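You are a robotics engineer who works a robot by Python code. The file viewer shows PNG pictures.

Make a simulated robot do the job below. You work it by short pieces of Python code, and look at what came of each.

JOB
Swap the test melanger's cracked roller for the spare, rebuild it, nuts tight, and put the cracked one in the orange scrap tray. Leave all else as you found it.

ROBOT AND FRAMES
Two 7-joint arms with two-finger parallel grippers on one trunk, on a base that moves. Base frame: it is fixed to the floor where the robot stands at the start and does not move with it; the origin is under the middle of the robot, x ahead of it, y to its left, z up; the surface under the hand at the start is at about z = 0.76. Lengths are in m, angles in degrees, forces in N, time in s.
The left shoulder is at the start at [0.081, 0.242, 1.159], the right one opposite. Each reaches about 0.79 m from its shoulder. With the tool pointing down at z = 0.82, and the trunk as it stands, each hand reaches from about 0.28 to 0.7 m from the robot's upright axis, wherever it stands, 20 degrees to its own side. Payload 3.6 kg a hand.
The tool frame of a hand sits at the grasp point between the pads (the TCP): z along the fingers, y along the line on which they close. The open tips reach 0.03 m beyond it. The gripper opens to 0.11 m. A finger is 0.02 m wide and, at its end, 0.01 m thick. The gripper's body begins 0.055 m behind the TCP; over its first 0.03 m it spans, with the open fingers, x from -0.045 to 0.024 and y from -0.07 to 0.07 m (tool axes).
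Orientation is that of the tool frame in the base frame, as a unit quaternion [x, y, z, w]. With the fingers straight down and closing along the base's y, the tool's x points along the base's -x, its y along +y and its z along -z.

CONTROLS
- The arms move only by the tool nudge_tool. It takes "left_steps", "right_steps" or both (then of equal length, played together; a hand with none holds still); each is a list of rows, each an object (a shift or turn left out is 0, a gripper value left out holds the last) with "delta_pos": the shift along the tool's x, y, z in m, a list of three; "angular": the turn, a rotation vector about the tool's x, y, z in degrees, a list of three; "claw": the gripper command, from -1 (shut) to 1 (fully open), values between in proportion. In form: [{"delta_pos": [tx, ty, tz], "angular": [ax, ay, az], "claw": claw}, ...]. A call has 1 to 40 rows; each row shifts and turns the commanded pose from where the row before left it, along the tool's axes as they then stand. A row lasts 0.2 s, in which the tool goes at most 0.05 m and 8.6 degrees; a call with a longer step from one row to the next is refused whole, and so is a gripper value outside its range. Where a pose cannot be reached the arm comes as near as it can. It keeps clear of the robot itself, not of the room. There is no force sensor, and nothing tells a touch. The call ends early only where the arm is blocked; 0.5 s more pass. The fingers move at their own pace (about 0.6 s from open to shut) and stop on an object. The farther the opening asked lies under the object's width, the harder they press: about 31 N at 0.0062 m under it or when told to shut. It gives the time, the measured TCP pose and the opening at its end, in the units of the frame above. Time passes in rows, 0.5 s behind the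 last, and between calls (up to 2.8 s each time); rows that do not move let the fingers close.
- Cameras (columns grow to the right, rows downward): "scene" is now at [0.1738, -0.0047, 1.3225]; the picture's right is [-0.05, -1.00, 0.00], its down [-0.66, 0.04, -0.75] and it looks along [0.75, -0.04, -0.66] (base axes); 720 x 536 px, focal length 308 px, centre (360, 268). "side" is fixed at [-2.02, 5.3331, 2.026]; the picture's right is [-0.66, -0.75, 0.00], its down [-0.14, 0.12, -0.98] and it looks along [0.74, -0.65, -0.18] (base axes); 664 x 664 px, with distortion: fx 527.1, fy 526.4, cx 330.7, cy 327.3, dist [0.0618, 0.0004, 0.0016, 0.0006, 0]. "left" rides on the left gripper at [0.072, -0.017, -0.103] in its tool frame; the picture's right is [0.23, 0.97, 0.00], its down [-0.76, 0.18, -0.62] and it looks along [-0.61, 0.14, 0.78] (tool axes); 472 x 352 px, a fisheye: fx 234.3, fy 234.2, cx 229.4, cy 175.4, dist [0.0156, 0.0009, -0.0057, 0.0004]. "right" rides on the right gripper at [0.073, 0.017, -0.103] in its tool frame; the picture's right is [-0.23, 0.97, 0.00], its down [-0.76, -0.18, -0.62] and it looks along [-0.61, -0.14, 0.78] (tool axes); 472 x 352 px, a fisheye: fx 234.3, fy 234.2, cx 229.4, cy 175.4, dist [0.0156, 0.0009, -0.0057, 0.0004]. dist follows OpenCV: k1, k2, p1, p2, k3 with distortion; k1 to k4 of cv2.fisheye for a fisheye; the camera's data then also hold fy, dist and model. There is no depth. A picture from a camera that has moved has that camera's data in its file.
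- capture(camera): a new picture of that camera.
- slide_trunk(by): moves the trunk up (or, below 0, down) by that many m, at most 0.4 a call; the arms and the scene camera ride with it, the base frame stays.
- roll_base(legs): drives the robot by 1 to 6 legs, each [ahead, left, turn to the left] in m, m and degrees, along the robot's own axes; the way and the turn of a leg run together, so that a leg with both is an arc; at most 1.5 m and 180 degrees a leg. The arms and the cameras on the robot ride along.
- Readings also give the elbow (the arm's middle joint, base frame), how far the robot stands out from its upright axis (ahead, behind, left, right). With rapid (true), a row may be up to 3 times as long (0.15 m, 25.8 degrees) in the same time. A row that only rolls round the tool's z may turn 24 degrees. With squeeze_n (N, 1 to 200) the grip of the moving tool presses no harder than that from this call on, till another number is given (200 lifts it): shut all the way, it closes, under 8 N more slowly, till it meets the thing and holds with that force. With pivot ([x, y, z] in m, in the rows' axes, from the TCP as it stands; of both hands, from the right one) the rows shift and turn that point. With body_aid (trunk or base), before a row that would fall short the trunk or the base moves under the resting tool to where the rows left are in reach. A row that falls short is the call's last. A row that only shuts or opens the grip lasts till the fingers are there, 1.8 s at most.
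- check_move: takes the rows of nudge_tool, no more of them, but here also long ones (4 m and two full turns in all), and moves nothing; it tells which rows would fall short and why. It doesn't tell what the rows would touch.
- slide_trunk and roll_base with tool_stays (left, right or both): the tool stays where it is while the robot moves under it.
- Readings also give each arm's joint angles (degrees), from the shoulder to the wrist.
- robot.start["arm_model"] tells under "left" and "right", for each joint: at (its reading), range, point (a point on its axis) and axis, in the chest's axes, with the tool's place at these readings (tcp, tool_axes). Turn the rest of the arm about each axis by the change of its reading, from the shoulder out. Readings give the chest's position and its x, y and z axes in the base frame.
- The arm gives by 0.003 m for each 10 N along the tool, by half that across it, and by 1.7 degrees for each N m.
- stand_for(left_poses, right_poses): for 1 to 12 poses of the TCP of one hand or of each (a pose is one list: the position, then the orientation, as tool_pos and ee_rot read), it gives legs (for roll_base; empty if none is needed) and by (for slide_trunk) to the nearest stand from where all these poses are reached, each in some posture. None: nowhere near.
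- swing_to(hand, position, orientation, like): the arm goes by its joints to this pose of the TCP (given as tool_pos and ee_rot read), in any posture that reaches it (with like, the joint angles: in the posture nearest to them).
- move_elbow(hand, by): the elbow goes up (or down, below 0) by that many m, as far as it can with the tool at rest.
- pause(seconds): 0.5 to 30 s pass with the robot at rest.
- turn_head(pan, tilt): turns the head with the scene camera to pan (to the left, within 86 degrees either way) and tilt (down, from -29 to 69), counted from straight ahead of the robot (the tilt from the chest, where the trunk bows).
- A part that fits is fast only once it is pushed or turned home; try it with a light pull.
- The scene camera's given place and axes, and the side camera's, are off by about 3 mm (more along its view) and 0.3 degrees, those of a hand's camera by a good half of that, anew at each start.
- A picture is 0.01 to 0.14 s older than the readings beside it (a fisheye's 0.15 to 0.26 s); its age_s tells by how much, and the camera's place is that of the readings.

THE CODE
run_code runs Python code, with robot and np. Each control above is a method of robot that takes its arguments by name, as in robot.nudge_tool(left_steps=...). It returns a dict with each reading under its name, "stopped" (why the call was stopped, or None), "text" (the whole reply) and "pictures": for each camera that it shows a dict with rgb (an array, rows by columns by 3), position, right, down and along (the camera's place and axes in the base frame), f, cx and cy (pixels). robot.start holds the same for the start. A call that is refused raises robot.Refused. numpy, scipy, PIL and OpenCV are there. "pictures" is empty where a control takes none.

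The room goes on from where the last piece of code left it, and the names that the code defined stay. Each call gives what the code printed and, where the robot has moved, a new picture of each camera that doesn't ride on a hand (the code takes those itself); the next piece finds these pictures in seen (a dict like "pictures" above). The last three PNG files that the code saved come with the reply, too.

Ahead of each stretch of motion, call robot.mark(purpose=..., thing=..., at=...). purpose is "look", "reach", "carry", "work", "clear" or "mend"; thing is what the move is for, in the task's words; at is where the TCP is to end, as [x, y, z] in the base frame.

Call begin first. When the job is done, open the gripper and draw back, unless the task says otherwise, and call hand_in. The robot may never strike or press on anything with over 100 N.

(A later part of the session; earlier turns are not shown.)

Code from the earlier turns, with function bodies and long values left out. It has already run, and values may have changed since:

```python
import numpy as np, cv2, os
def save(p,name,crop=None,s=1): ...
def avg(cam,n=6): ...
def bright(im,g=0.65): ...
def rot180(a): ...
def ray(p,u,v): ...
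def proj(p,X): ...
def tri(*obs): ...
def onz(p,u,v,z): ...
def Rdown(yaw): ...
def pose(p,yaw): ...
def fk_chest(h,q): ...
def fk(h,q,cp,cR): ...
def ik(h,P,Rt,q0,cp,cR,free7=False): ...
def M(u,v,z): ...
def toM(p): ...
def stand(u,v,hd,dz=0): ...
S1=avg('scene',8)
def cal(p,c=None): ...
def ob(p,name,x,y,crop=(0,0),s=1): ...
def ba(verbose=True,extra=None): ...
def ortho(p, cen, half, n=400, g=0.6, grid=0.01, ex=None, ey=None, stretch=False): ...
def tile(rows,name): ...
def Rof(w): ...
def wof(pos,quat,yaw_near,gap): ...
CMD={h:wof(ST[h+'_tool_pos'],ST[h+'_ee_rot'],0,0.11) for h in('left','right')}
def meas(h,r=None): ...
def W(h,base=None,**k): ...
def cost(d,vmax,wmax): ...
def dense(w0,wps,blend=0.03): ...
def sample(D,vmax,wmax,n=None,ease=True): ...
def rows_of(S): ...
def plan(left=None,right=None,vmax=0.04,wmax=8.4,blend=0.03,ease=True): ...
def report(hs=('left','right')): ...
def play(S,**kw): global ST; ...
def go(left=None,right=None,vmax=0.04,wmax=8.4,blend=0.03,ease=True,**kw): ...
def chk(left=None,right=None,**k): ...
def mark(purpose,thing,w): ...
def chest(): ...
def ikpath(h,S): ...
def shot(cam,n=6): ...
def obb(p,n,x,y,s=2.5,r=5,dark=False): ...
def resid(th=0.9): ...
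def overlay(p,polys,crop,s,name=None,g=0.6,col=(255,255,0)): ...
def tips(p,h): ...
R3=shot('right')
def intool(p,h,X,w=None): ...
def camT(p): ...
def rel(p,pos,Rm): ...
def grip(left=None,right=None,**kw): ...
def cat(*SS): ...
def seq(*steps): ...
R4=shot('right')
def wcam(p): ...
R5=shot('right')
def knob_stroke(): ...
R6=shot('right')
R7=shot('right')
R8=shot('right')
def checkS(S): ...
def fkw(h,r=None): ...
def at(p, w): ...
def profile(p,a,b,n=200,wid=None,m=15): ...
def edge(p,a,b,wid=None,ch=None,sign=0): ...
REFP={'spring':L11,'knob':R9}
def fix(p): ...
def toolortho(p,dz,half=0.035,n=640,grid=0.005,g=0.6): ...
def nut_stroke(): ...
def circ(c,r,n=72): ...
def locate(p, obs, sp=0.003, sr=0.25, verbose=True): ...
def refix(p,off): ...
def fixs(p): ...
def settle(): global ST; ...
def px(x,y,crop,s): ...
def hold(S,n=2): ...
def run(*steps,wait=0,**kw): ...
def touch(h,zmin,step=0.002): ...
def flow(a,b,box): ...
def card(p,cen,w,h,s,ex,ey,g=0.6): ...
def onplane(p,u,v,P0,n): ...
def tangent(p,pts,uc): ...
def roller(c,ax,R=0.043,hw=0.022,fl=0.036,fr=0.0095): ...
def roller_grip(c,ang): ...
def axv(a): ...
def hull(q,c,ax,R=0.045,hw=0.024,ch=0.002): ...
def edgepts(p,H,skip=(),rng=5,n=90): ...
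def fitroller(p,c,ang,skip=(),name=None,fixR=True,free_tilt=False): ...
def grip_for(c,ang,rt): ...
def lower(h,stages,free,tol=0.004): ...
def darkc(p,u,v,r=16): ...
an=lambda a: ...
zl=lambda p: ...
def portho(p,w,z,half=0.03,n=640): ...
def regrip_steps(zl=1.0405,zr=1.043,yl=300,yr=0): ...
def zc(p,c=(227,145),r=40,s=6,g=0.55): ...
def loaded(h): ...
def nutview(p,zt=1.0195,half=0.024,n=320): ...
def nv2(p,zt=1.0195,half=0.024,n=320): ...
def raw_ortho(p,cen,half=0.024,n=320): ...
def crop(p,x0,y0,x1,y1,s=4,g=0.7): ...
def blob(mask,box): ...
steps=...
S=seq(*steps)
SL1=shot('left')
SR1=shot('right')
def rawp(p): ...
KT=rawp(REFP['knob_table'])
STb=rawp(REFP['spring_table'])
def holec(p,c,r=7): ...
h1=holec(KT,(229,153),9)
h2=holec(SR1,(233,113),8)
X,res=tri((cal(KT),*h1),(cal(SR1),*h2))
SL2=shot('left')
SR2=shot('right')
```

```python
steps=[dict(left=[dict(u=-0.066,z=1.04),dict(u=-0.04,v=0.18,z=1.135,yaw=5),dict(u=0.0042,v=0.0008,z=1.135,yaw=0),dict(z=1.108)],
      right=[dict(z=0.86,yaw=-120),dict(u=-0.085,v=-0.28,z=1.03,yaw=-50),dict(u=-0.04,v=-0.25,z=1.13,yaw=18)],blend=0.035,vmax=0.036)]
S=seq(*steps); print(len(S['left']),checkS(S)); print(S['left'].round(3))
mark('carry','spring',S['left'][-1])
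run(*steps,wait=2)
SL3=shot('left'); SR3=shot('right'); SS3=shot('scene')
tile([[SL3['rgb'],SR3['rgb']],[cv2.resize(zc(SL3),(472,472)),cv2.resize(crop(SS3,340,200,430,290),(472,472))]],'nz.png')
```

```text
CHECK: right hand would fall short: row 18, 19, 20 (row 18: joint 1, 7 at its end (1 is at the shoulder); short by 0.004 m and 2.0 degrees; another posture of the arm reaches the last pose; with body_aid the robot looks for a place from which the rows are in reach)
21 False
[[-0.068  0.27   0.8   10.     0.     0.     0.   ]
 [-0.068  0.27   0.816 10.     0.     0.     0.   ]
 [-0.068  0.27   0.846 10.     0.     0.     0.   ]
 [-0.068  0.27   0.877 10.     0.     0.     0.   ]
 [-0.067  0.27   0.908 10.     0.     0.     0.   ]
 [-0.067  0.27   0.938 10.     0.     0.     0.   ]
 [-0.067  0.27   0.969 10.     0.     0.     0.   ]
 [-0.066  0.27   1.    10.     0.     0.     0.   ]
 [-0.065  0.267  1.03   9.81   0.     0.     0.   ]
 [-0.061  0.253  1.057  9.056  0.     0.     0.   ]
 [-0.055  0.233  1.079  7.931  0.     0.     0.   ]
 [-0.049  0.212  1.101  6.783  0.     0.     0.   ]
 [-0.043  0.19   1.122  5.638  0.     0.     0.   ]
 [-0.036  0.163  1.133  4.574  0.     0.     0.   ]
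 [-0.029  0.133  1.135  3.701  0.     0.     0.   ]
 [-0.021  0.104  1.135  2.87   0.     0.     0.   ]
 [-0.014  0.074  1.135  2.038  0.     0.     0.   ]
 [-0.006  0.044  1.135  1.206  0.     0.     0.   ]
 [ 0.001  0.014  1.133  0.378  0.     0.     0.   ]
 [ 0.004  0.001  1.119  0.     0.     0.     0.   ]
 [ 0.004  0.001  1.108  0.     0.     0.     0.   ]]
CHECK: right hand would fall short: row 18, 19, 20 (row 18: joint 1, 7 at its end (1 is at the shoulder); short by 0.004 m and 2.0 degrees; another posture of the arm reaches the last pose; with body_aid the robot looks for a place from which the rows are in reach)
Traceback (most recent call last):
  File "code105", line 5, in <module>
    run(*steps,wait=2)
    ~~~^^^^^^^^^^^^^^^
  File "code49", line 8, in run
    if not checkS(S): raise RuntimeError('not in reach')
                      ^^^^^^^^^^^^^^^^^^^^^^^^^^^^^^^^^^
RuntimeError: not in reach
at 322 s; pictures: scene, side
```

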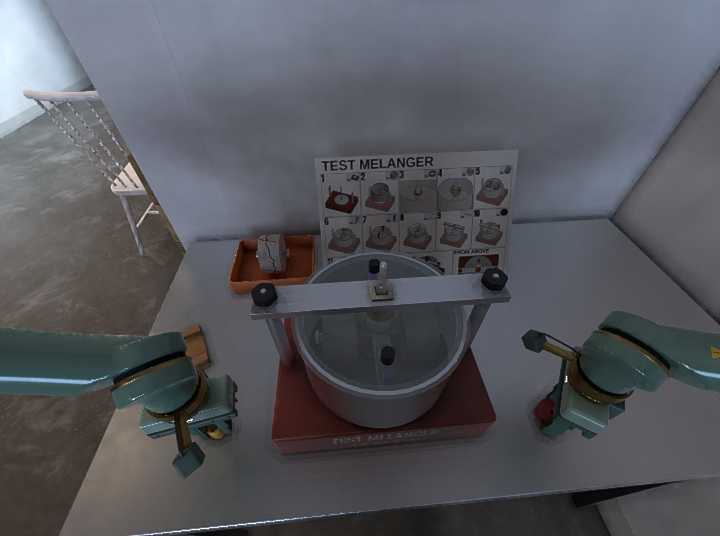

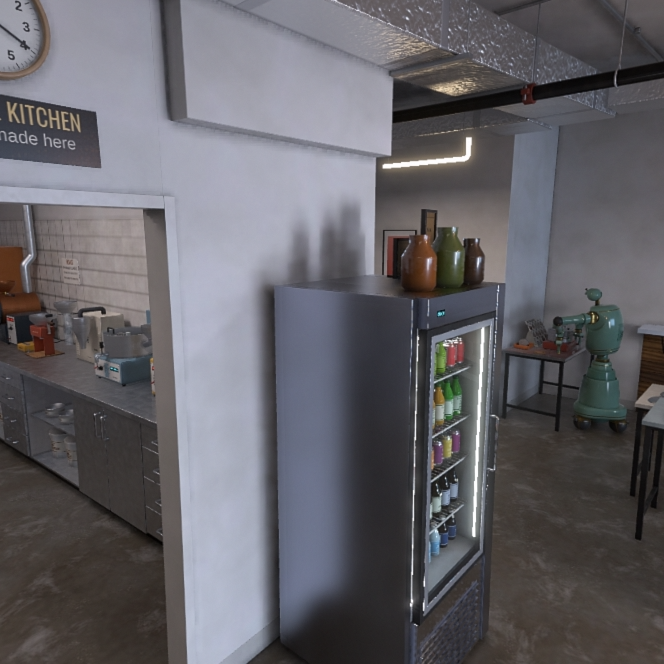

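```python
steps=[dict(left=[dict(u=-0.066,z=1.04),dict(u=-0.04,v=0.18,z=1.135,yaw=5),dict(u=0.0042,v=0.0008,z=1.135,yaw=0),dict(z=1.108)],
      right=[dict(z=0.86,yaw=-120),dict(u=-0.085,v=-0.28,z=1.02,yaw=-70),dict(u=-0.05,v=-0.25,z=1.10,yaw=-42)],blend=0.035,vmax=0.036)]
nxt=[dict(left=[dict(z=1.135),dict(u=-0.03,v=0.26,z=1.135)],right=[dict(u=-0.035,v=-0.20,z=1.125,yaw=-30),dict(u=0.005,v=0.0,z=1.125,yaw=18),dict(z=1.09)])]
print(checkS(seq(*steps)),checkS(seq(*steps,*nxt)) if len(seq(*steps,*nxt)['left'])<=41 else 'long')
mark('carry','spring',seq(*steps)['left'][-1])
run(*steps,wait=2)
SL3=shot('left'); SR3=shot('right'); SS3=shot('scene')
tile([[SL3['rgb'],SR3['rgb']],[cv2.resize(zc(SL3),(472,472)),cv2.resize(crop(SS3,340,200,430,290),(472,472))]],'nz.png')
```

```text
True True
t 326.2 rows 20 ["left joints allow a turn about the tool's z of: [40.0, -300.0]", "right joints allow a turn about the tool's z of: [320.0, -40.0]"]
left cmd [0.0042 0.0008 1.108  0.     0.     0.     0.    ] | err mm [-2.3 -2.3 -0.9] deg [-0.02  0.1  -0.12] gap 0.0234 | q [129.5, 1.8, -99.2, 87.0, -91.4, 101.6, -130.2]
right cmd [ -0.05  -0.25   1.1  -42.     0.     0.     0.  ] | err mm [-2.6 -0.6 -3.1] deg [-0.19 -0.31 -0.11] gap 0.0449 | q [116.5, 70.8, -81.8, 126.1, -120.6, 134.1, -129.3]
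at 326 s; pictures: scene, side, nz.png
```

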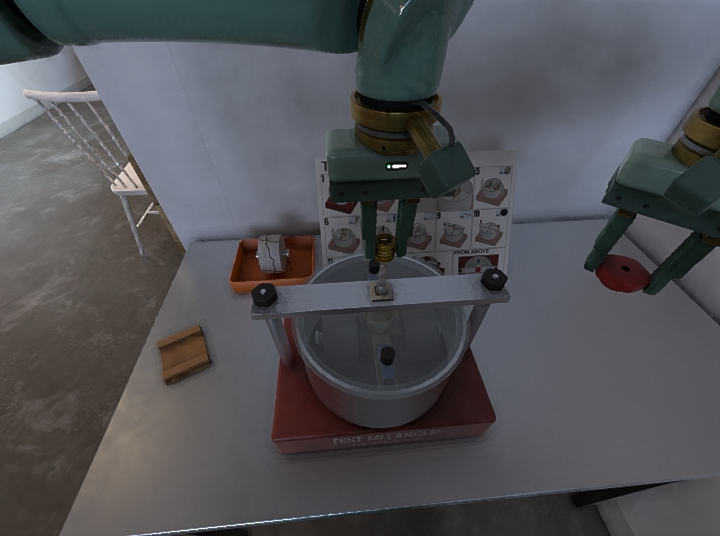

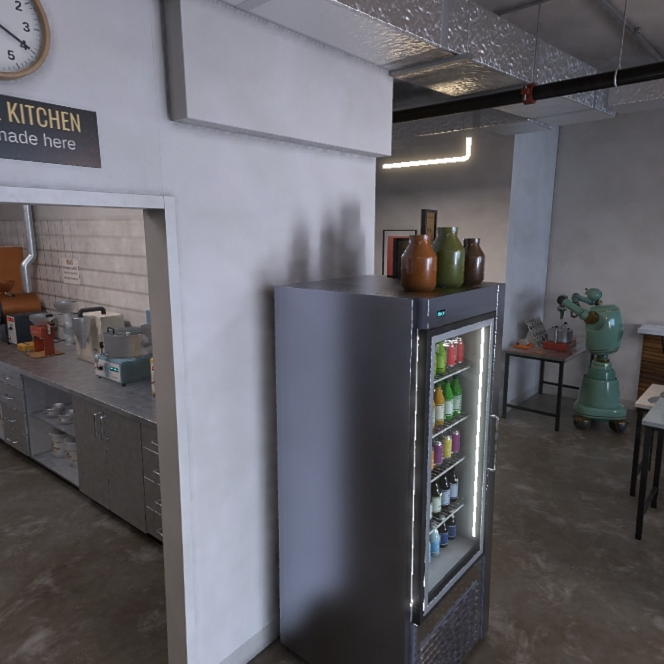

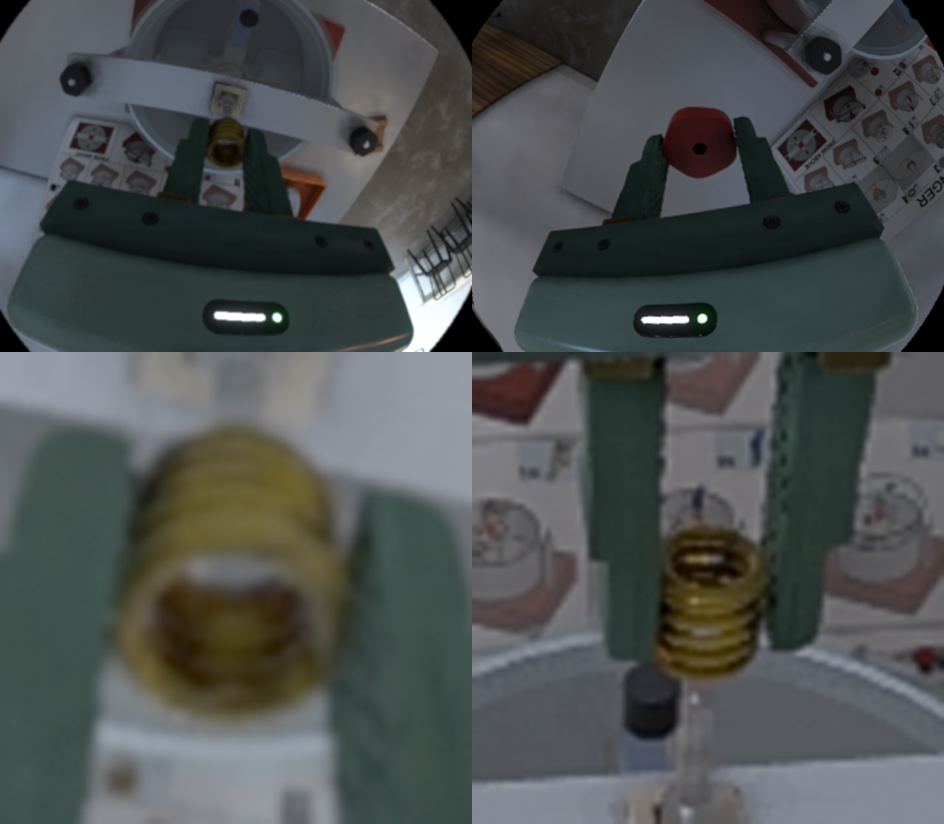

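```python
def brightc(p,u,v,r=6):
    g=p['rgb'].astype(float).mean(-1); yy,xx=np.mgrid[0:g.shape[0],0:g.shape[1]]; m=(xx+.5-u)**2+(yy+.5-v)**2<=r*r
    lo,hi=np.percentile(g[m],[20,97]); w=np.clip((g-lo-0.3*(hi-lo))/(0.4*(hi-lo)),0,1)*m
    return ((xx+.5)*w).sum()/w.sum(),((yy+.5)*w).sum()/w.sum()
q=cal(rawp(SL3))
a=brightc(SL3,365,141); b=brightc(SL3,72,82); print(a,b)
A=toM(onz(q,*a,1.021)); B=toM(onz(q,*b,1.021)); print(A,B,(A+B)/2,np.linalg.norm(A-B),'tcp',SL3['w']['left'][:3])
q0=cal(rawp(REFP['spring'])); a=brightc(REFP['spring'],390,181); b=brightc(REFP['spring'],31,110); 
A=toM(onz(q0,*a,1.021)); B=toM(onz(q0,*b,1.021)); print(A,B,(A+B)/2,np.linalg.norm(A-B),'tcp',REFP['spring']['w']['left'][:3])
w=SL3['w']['left']
tile([[ortho(rawp(SL3),M(w[0],w[1],1.008),0.025,450,grid=0.005),ortho(rawp(SL3),M(w[0],w[1],w[2]-0.0385),0.025,450,grid=0.005)]],'nz.png')
```

```text
(np.float64(366.6108736866563), np.float64(144.36032096077955)) (np.float64(71.508436825054), np.float64(82.4537661987041))
[0.0043 0.1464 1.021 ] [ 0.003  -0.1493  1.021 ] [ 0.0037 -0.0014  1.021 ] 0.29574426158949774 tcp [ 0.0019 -0.0015  1.1071]
[0.0042 0.1494 1.021 ] [ 0.002  -0.1491  1.021 ] [0.0031 0.0002 1.021 ] 0.2985500409473748 tcp [0.001  0.0005 1.0479]
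at 326 s; pictures: nz.png
```

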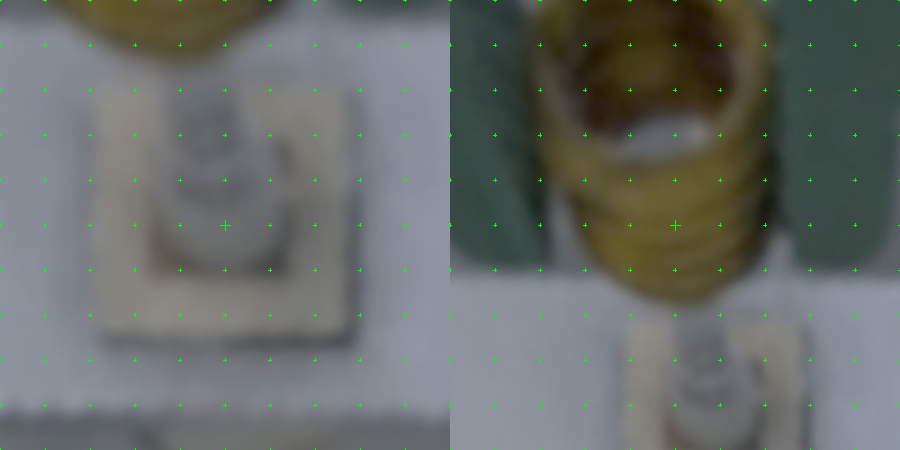

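```python
mark('carry','spring',W('left',z=1.048))
run(dict(left=dict(u=0.0042,v=0.0010,z=1.048),vmax=0.012),wait=2)
SL4=shot('left'); SS4=shot('scene')
tile([[SL4['rgb'],REFP['spring']['rgb']],[cv2.resize(zc(SL4),(472,472)),cv2.resize(zc(REFP['spring']),(472,472))]],'nz.png')
tile([[crop(SS4,340,230,430,320,6),crop(S1,340,230,430,320,6)]],'sc.png')
```

```text
t 328.0 rows 9 ["left joints allow a turn about the tool's z of: [40.0, -300.0]"]
left cmd [0.0042 0.001  1.048  0.     0.     0.     0.    ] | err mm [-1.5 -1.8 -0.9] deg [ 0.09  0.11 -0.01] gap 0.0234 | q [123.3, 1.9, -102.0, 91.1, -94.9, 94.8, -123.9]
at 328 s; pictures: scene, side, nz.png, sc.png
```

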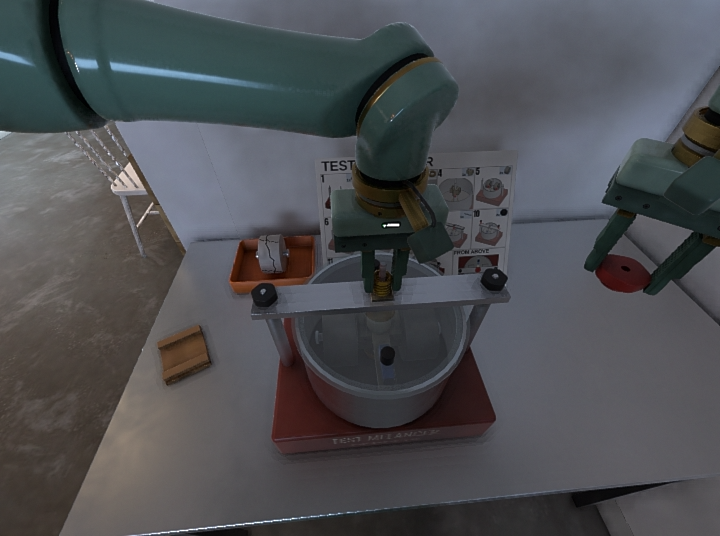

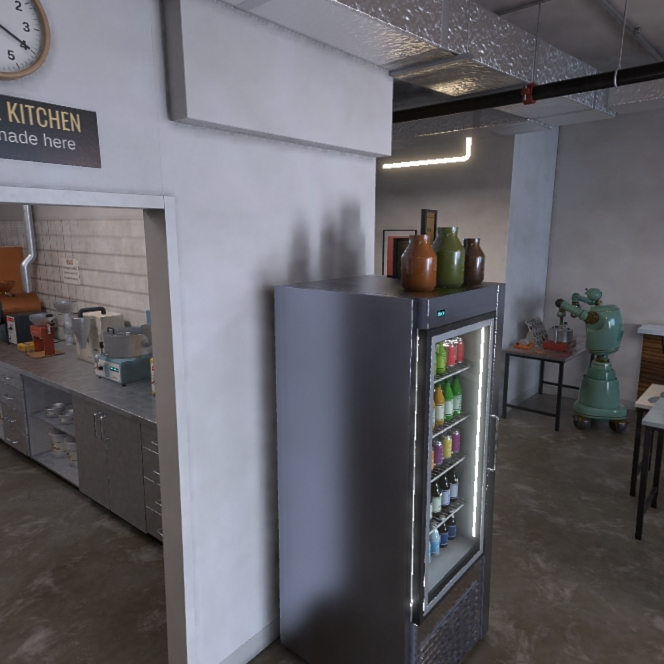

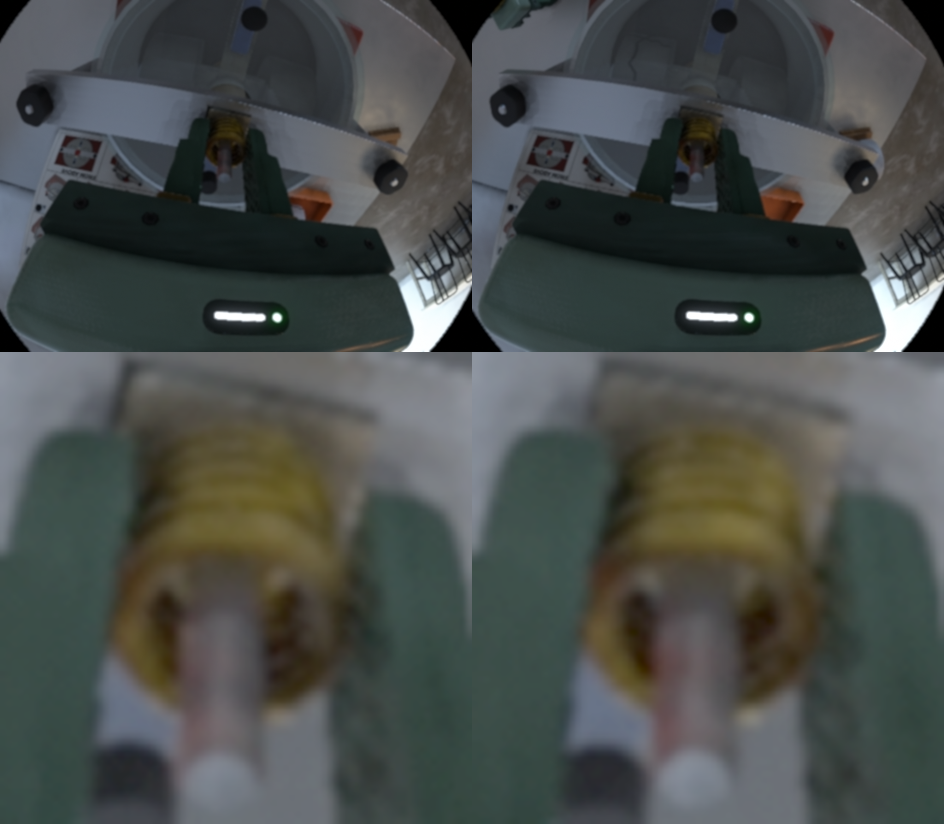

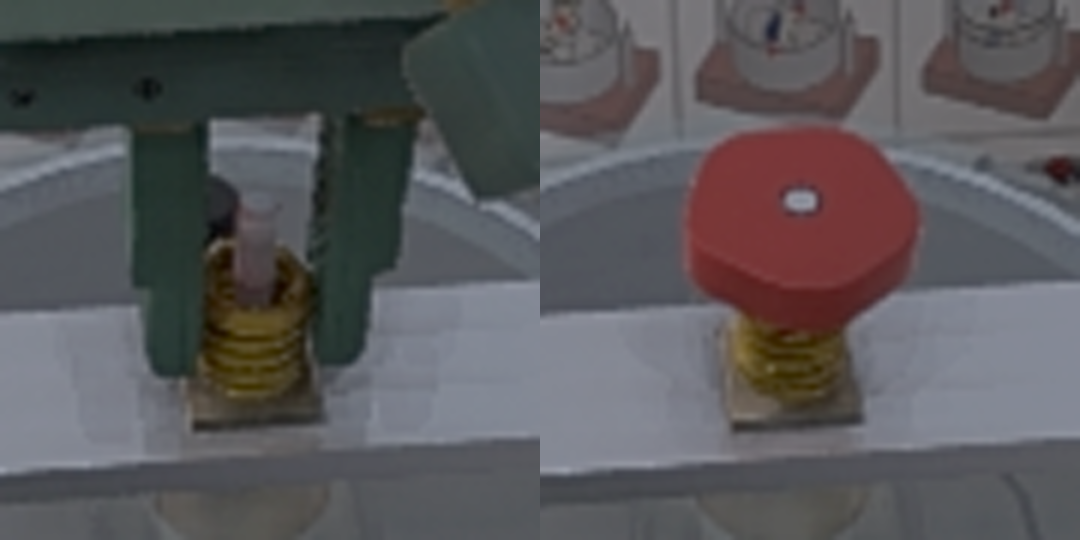

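```python
steps=[('grip',{'left':0.045}),
  dict(left=[dict(z=1.115),dict(u=-0.03,v=0.29,z=1.125)],right=[dict(u=-0.042,v=-0.225,z=1.125,yaw=-32),dict(u=0.0052,v=0.0,z=1.128,yaw=18),dict(z=1.109)],vmax=0.036)]
S=seq(*steps); print(np.hstack([S['left'][:,:3],S['right'][:,:4]]).round(3))
mark('carry','red knob',S['right'][-1])
run(*steps,wait=2)
KR1=shot('right'); KS1=shot('scene'); KL1=shot('left')
tile([[KR1['rgb'],KL1['rgb']],[cv2.resize(zc(KR1,r=50),(472,472)),cv2.resize(crop(KS1,340,210,430,300),(472,472))]],'nz.png')
```

```text
[[  0.004   0.001   1.048  -0.05   -0.25    1.1   -42.   ]
 [  0.004   0.001   1.048  -0.05   -0.25    1.1   -42.   ]
 [  0.004   0.001   1.064  -0.047  -0.242   1.108 -38.865]
 [  0.004   0.003   1.097  -0.042  -0.224   1.121 -32.596]
 [  0.001   0.027   1.116  -0.037  -0.2     1.125 -26.378]
 [ -0.003   0.059   1.117  -0.031  -0.173   1.126 -20.524]
 [ -0.007   0.092   1.118  -0.026  -0.147   1.126 -14.681]
 [ -0.01    0.124   1.119  -0.02   -0.121   1.126  -8.837]
 [ -0.014   0.157   1.12   -0.015  -0.094   1.127  -2.994]
 [ -0.018   0.189   1.122  -0.009  -0.068   1.127   2.849]
 [ -0.022   0.222   1.123  -0.004  -0.042   1.127   8.693]
 [ -0.026   0.254   1.124   0.002  -0.016   1.127  14.533]
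 [ -0.029   0.279   1.125   0.005   0.      1.118  18.   ]
 [ -0.03    0.29    1.125   0.005   0.      1.109  18.   ]]
t 331.4 rows 15 ["left joints allow a turn about the tool's z of: [20.0, -330.0]", "right joints allow a turn about the tool's z of: [350.0, -20.0]"]
left cmd [-0.03   0.29   1.125  0.     0.     0.     0.045] | err mm [-1.2 -3.1 -3.3] deg [-0.02  0.1  -0.12] gap 0.0455 | q [141.9, 53.8, -108.7, 121.5, -97.6, 111.6, -152.2]
right cmd [ 0.0052  0.      1.109  18.      0.      0.      0.    ] | err mm [-2.8  0.4 -2.8] deg [-0.02 -0.12  0.11] gap 0.0449 | q [116.4, 23.0, -83.8, 104.4, -113.5, 121.6, -156.3]
at 331 s; pictures: scene, side, nz.png
```

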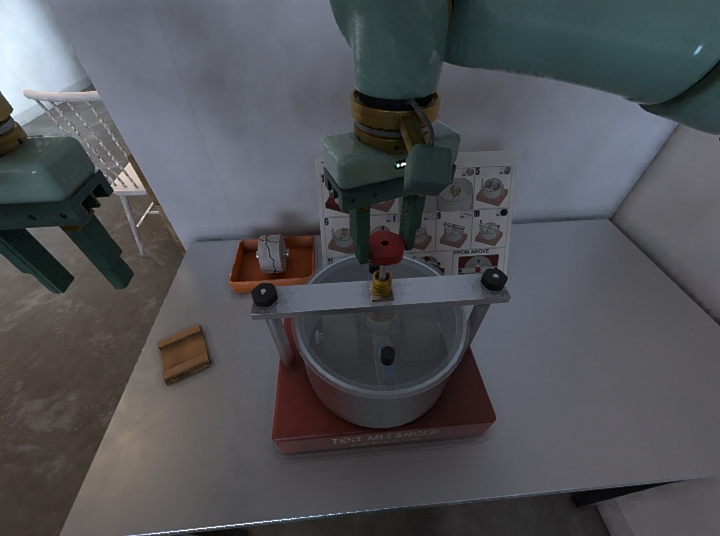

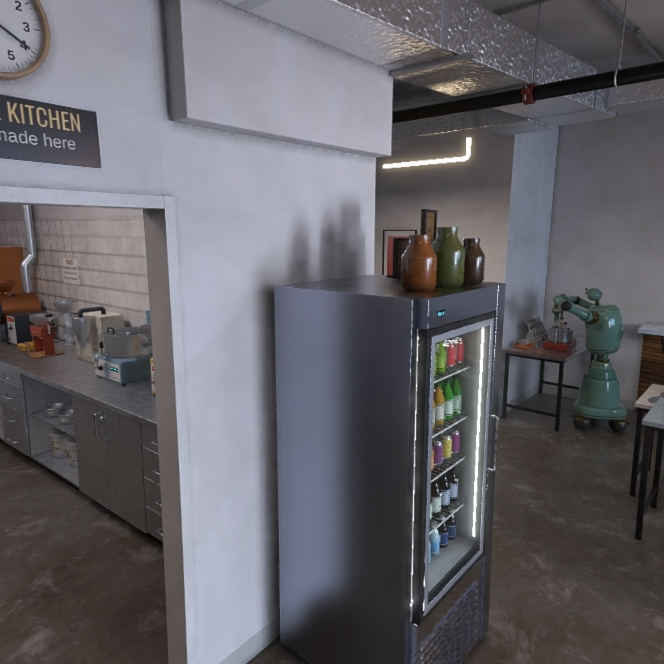

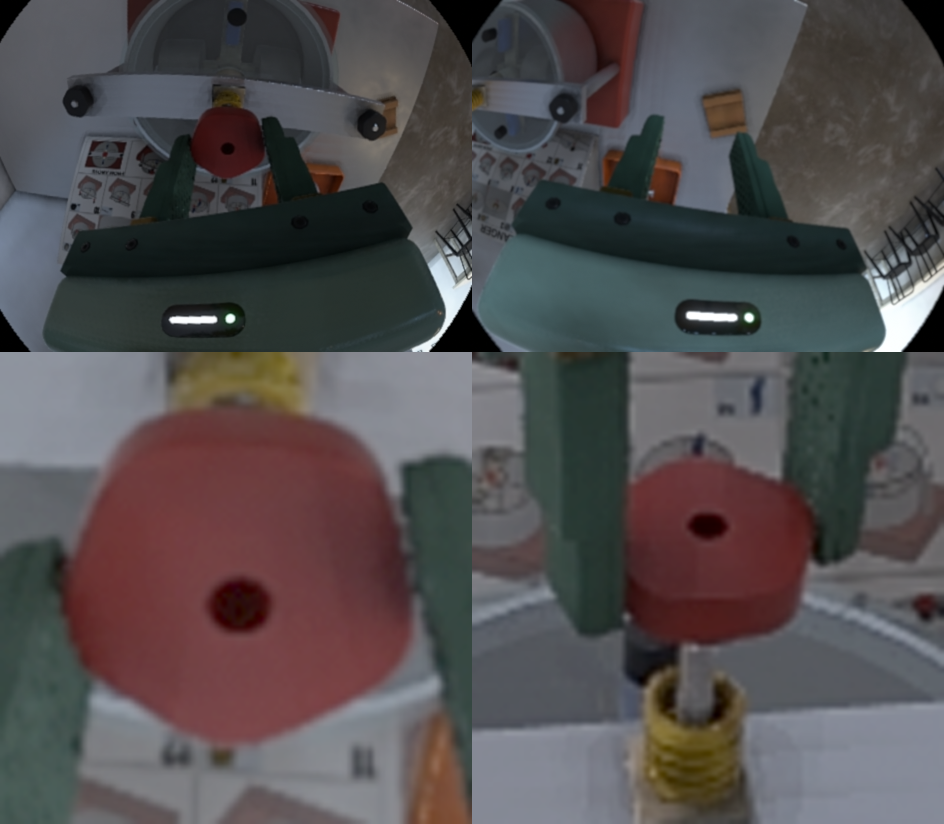

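```python
for n in range(3,10):
    p=globals().get('R%d'%n)
    if p is not None and 'w' in p: print(n,p['w']['right'].round(4))
q=cal(rawp(KR1)); w=KR1['w']['right']
a=brightc(KR1,375,127); b=brightc(KR1,74,102); print(a,b)
A=toM(onz(q,*a,1.021)); B=toM(onz(q,*b,1.021)); print(A,B,(A+B)/2,np.linalg.norm(A-B),'tcp',w[:3])
hh=holec(KR1,(227,148),9); print(hh)
for dz in(0.015,0.016,0.017): print(dz,toM(onz(q,*hh,w[2]-dz)))
# scene view of the hole
hs=holec(KS1,(384,243),4); print(hs, toM(onz(cal(KS1),*hs,w[2]-0.016)))
X,res=tri((q,*hh),(cal(KS1),*hs)); print(toM(X),res)
ks=brightc(S1,383,263,3); print(ks,toM(onz(cal(S1),*ks,1.0573)))
tile([[R4['rgb'],R5['rgb'],R6['rgb']],[R7['rgb'],R8['rgb'],KR1['rgb']]],'nz.png')
```

```text
3 [  -0.0003   -0.0005    1.0756 -306.1127   -0.1932    0.1685    0.0659]
4 [ 0.0006 -0.0015  1.0763 18.2329 -0.2376  0.0962  0.0447]
5 [ 0.0006 -0.0015  1.0763 18.3443 -0.1234  0.1051  0.0447]
6 [ 0.0003 -0.      1.0776 18.0945 -0.1231  0.1053  0.0448]
7 [ 0.0005 -0.0027  1.0823 18.4556 -0.3611  0.2007  0.0448]
8 [ 0.0014 -0.0016  1.089  18.2329 -0.2466  0.2105  0.0448]
9 [ -0.0994  -0.2796   0.8134 -53.7607   0.0379  -0.1576   0.0448]
(np.float64(375.5539973981575), np.float64(127.92896953850261)) (np.float64(74.35095377842994), np.float64(104.33609684519443))
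[0.004  0.1499 1.021 ] [ 0.0029 -0.1497  1.021 ] [0.0035 0.0001 1.021 ] 0.29955293297608504 tcp [0.0024 0.0004 1.1062]
(np.float64(227.81847126728542), np.float64(148.75787156084803))
0.015 [0.0021 0.     1.0912]
0.016 [0.0027 0.0001 1.0902]
0.017 [0.0033 0.0001 1.0892]
(np.float64(384.92132097334877), np.float64(243.23742757821552)) [ 0.0008 -0.0003  1.0902]
[ 0.0035 -0.0003  1.0882] [[-0.8, -0.6], [-0.5, -0.3]]
(np.float64(383.5553356824224), np.float64(263.4783402583779)) [ 0.0017 -0.0007  1.0573]
at 331 s; pictures: nz.png
```

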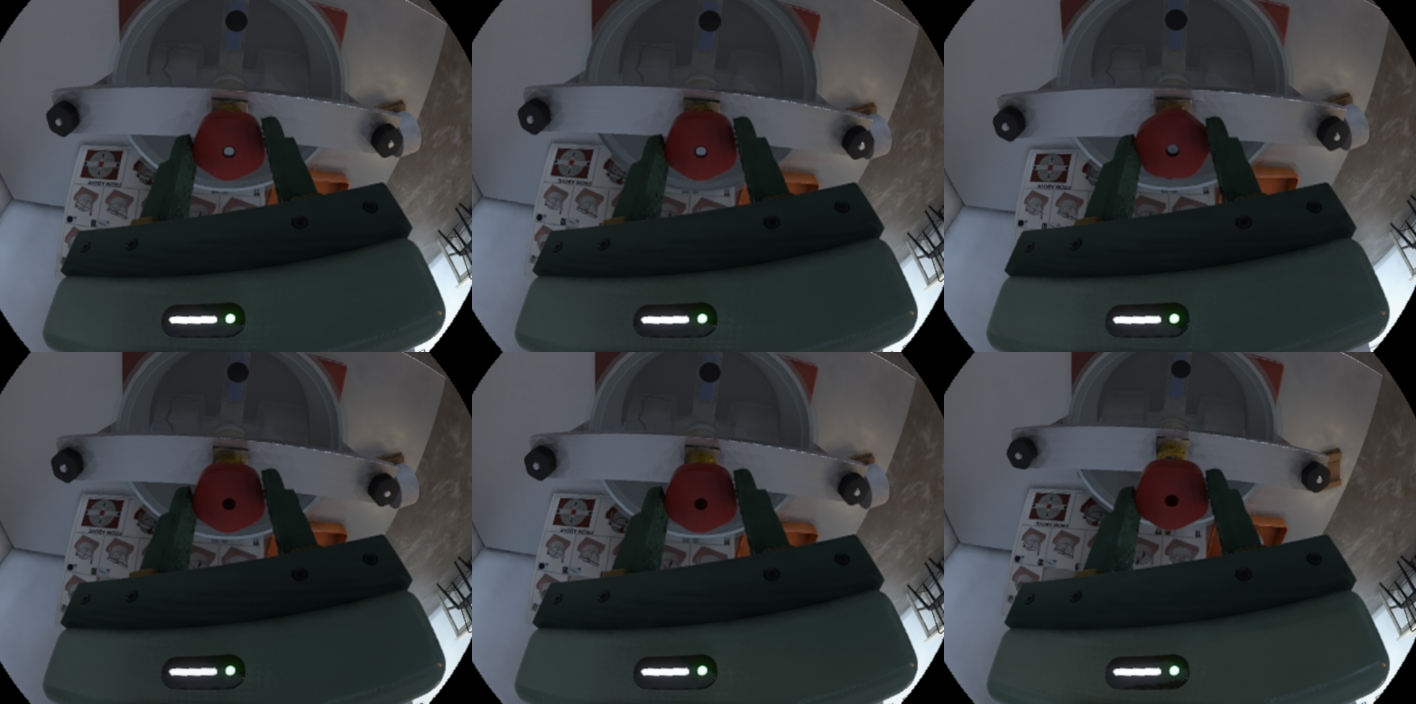

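```python
mark('carry','red knob',W('right',z=1.0815))
run(dict(right=dict(u=0.0052,v=-0.0002,z=1.095),vmax=0.007,ease=False))
e=(meas('right')-CMD['right'])[2]
if e<-0.0012:
    run(dict(right=dict(z=1.0812),vmax=0.005,ease=False),wait=2)
KR2=shot('right'); KS2=shot('scene')
print(holec(KR2,(227,148),9))
tile([[KR2['rgb'],R7['rgb']],[cv2.resize(zc(KR2,r=50),(472,472)),cv2.resize(crop(KS2,340,220,430,310),(472,472))]],'nz.png')
```

```text
t 332.2 rows 2 ["right joints allow a turn about the tool's z of: [350.0, -20.0]"]
right cmd [ 0.0052 -0.0002  1.095  18.      0.      0.      0.    ] | err mm [-2.6  1.1 -0.8] deg [-0.02 -0.12  0.11] gap 0.0449 | q [114.7, 23.2, -84.4, 105.4, -114.3, 120.1, -155.0]
(np.float64(227.83993465193424), np.float64(148.78447609308358))
at 332 s; pictures: scene, side, nz.png
```

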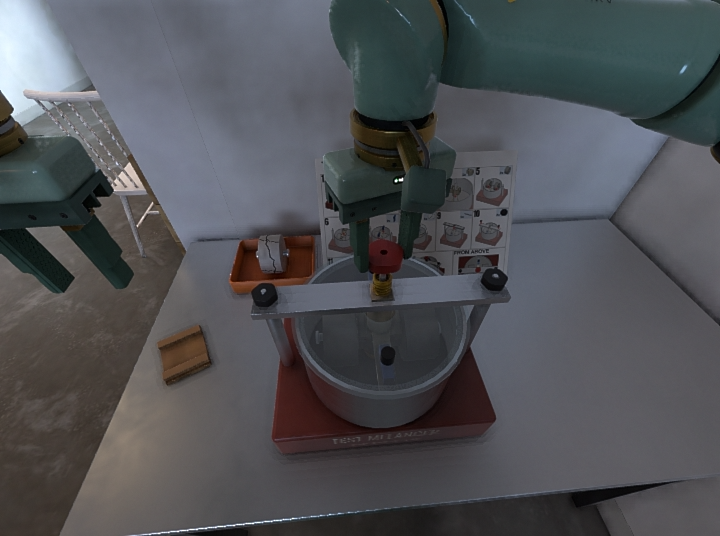

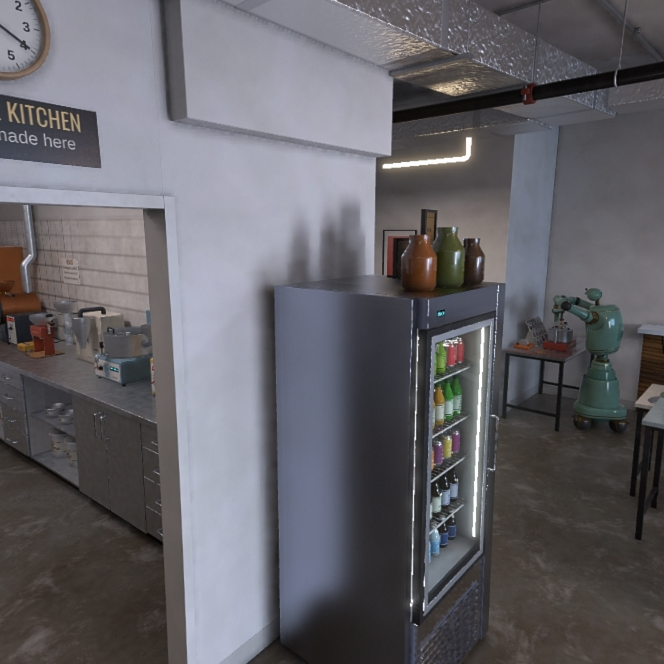

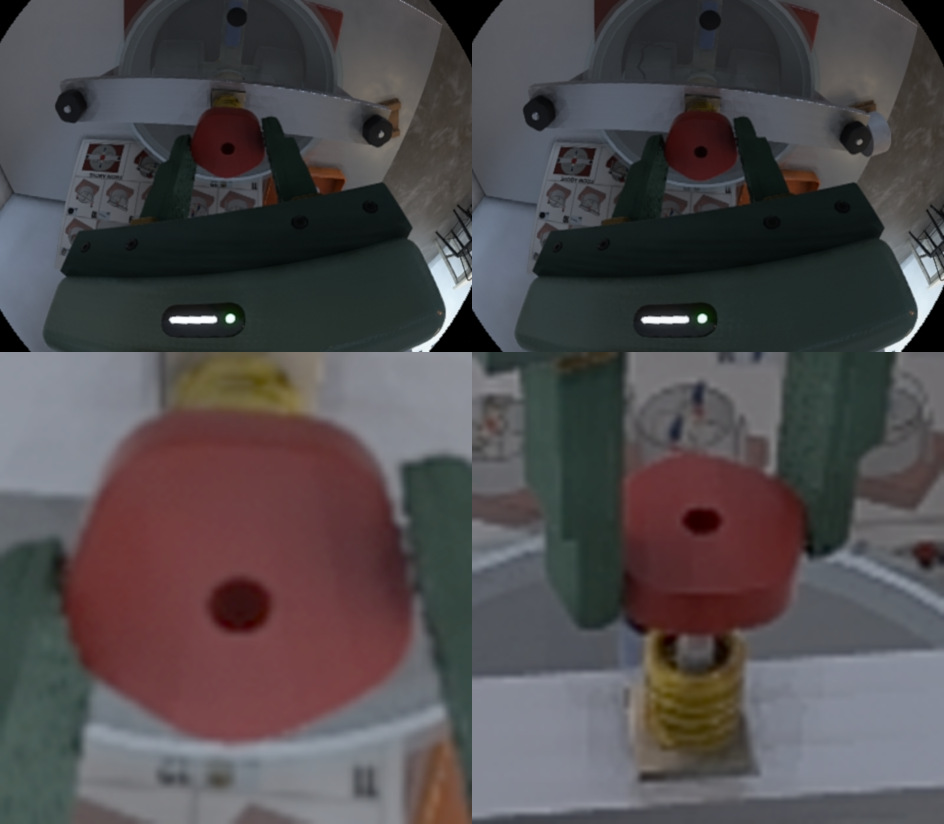

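```python
mark('carry','red knob',W('right',z=1.0815))
run(dict(right=dict(z=1.088),vmax=0.004,ease=False),wait=1)
e=(meas('right')-CMD['right'])[2]
if e<0.0005:
    run(dict(right=dict(z=1.0805),vmax=0.004,ease=False),wait=2)
KR2=shot('right'); KS2=shot('scene')
print(holec(KR2,(227,148),9))
tile([[KR2['rgb'],R7['rgb']],[cv2.resize(zc(KR2,r=50),(472,472)),cv2.resize(crop(KS2,340,220,430,310),(472,472))]],'nz.png')
```

```text
t 333.0 rows 3 ["right joints allow a turn about the tool's z of: [350.0, -20.0]"]
right cmd [ 0.0052 -0.0002  1.088  18.      0.      0.      0.    ] | err mm [-2.3 -0.2 -2.1] deg [-0.02 -0.11 -0.01] gap 0.0449 | q [113.9, 23.3, -84.7, 106.0, -114.8, 119.3, -154.3]
t 334.0 rows 4 ["right joints allow a turn about the tool's z of: [350.0, -20.0]"]
right cmd [ 0.0052 -0.0002  1.0805 18.      0.      0.      0.    ] | err mm [-2.1  0.6 -1. ] deg [-0.02 -0.12  0.11] gap 0.0449 | q [111.9, 23.5, -84.1, 106.5, -116.6, 119.7, -154.3]
(np.float64(227.64491811032934), np.float64(149.15949269792466))
at 334 s; pictures: scene, side, nz.png
```

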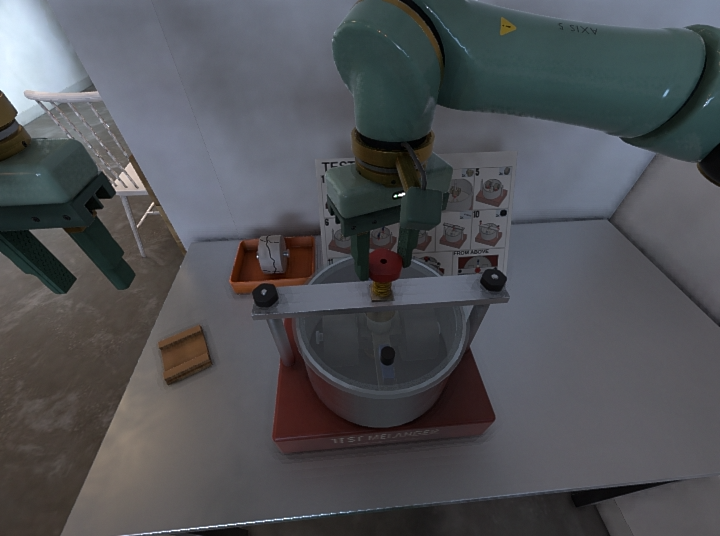

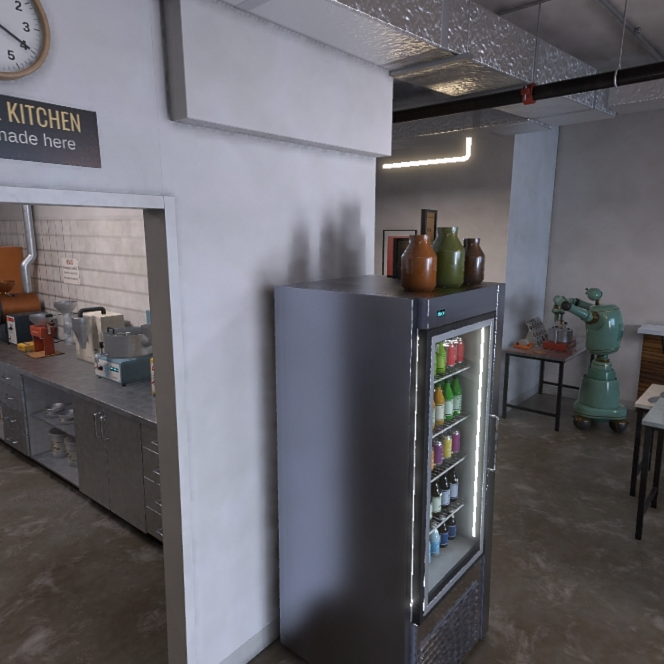

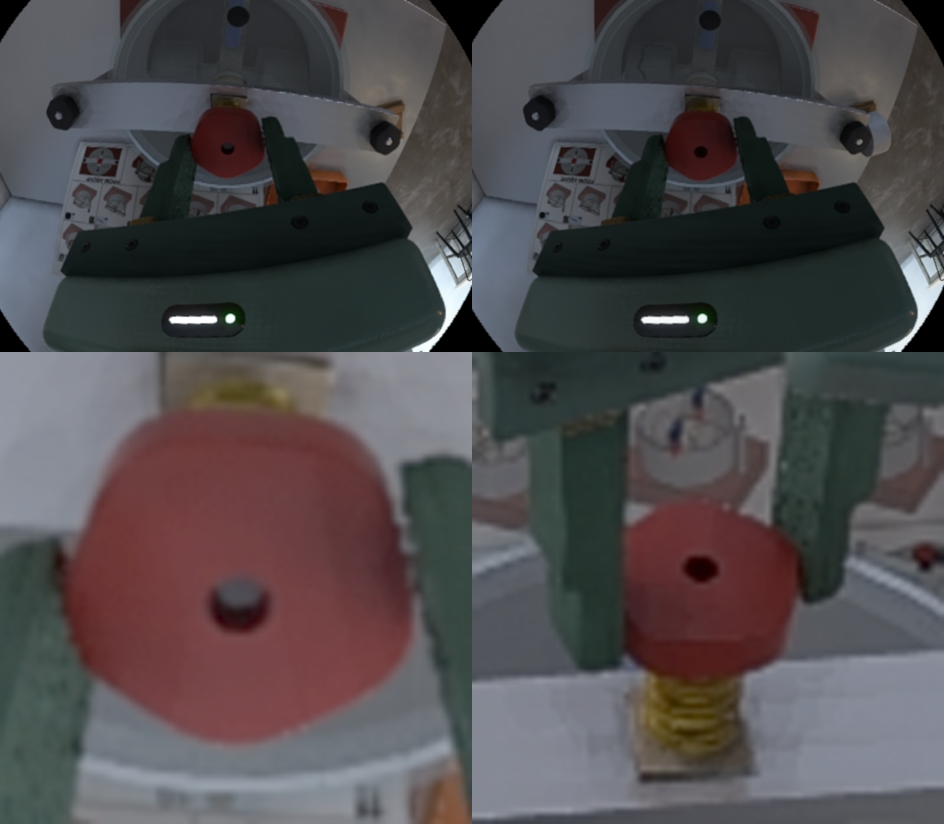

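```python
c0=np.array([0.0043,-0.0009]); e0=np.array([0.0009,0.0007])
def kw(yaw,z):
    a=np.radians(yaw-18); e=np.array([[np.cos(a),-np.sin(a)],[np.sin(a),np.cos(a)]])@e0
    return W('right',u=c0[0]+e[0],v=c0[1]+e[1],z=z,yaw=yaw)
ys=np.concatenate([[18,12,2],np.linspace(-12,-292,17),[-302,-306]])
zs=np.interp(-ys,[-18,-2,306],[1.0805,1.0795,1.0783])
S={'right':np.array([kw(y,z) for y,z in zip(ys,zs)])}; S['right'][0]=CMD['right']
mark('work','red knob',S['right'][-1])
if checkS(S): play(hold(S,2))
KR3=shot('right'); KS3=shot('scene')
tile([[KR3['rgb'],R3['rgb']],[cv2.resize(zc(KR3,r=50),(472,472)),cv2.resize(crop(KS3,340,220,430,310),(472,472))]],'nz.png')
```

```text
t 338.6 rows 23 ["right joints allow a turn about the tool's z of: [30.0, -340.0]"]
right cmd [   0.0046    0.0002    1.0783 -306.        0.        0.        0.    ] | err mm [-2.3 -0.2 -0.4] deg [-0.02 -0.11 -0.04] gap 0.0449 | q [100.3, 20.6, -69.6, 106.7, -138.5, 141.4, 158.1]
at 339 s; pictures: scene, side, nz.png
```

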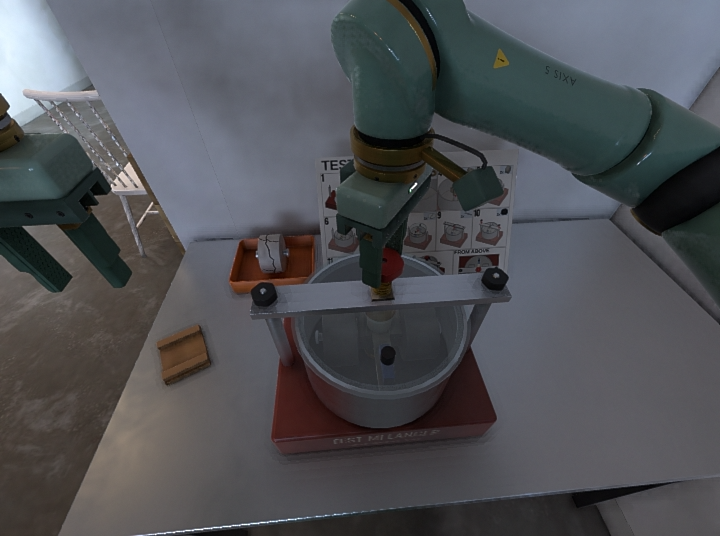

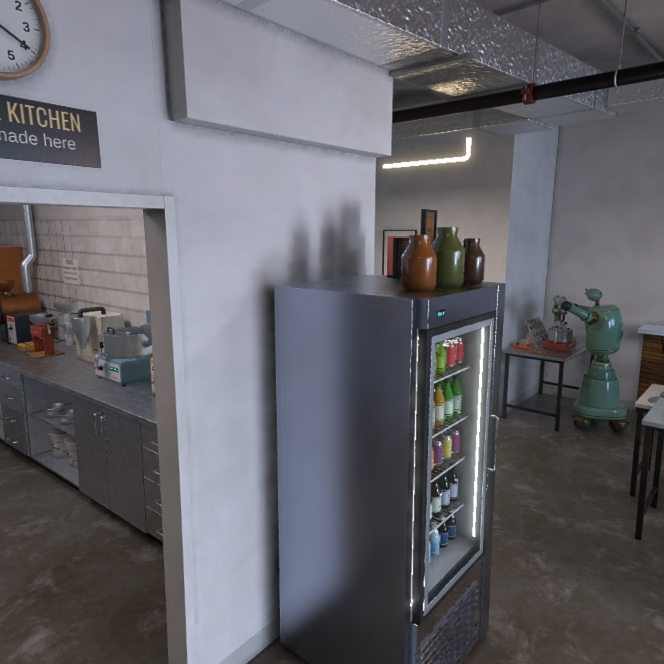

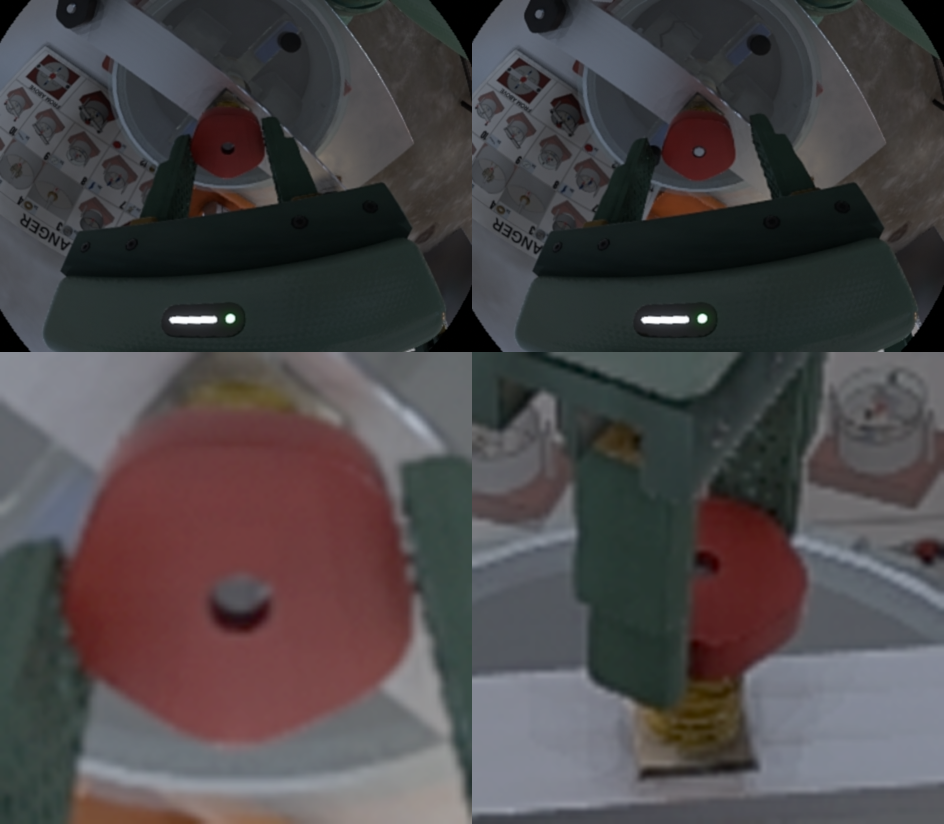

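```python
def kstroke(z,y1=-306,relax=None,wait=1,wmax=20):
    st=[dict(right=dict(z=relax),ease=False)] if relax else []
    st+=[('grip',{'right':0.062}),dict(right=dict(u=c0[0],v=c0[1],yaw=18,z=z),wmax=23),('grip',{'right':0}),
         dict(right=dict(yaw=y1,z=z-0.00125*(18-y1)/360),wmax=wmax)]
    mark('work','red knob',W('right',z=z))
    run(*st,wait=wait)
kstroke(1.0802,relax=1.0802)
KR4=shot('right')
ok=abs((meas('right')-CMD['right'])[3])<0.6
tile([[zc(p,r=50,s=4) for p in (KR2,KR3,KR4,R3)]],'nz.png')
```

```text
t 347.2 rows 38 ["right joints allow a turn about the tool's z of: [30.0, -340.0]"]
right cmd [   0.0043   -0.0009    1.0791 -306.        0.        0.        0.    ] | err mm [-2.8 -0.7 -3.1] deg [-0.27 -0.19  0.17] gap 0.0449 | q [100.1, 21.1, -70.2, 107.0, -137.4, 139.9, 159.4]
at 347 s; pictures: scene, side, nz.png
```

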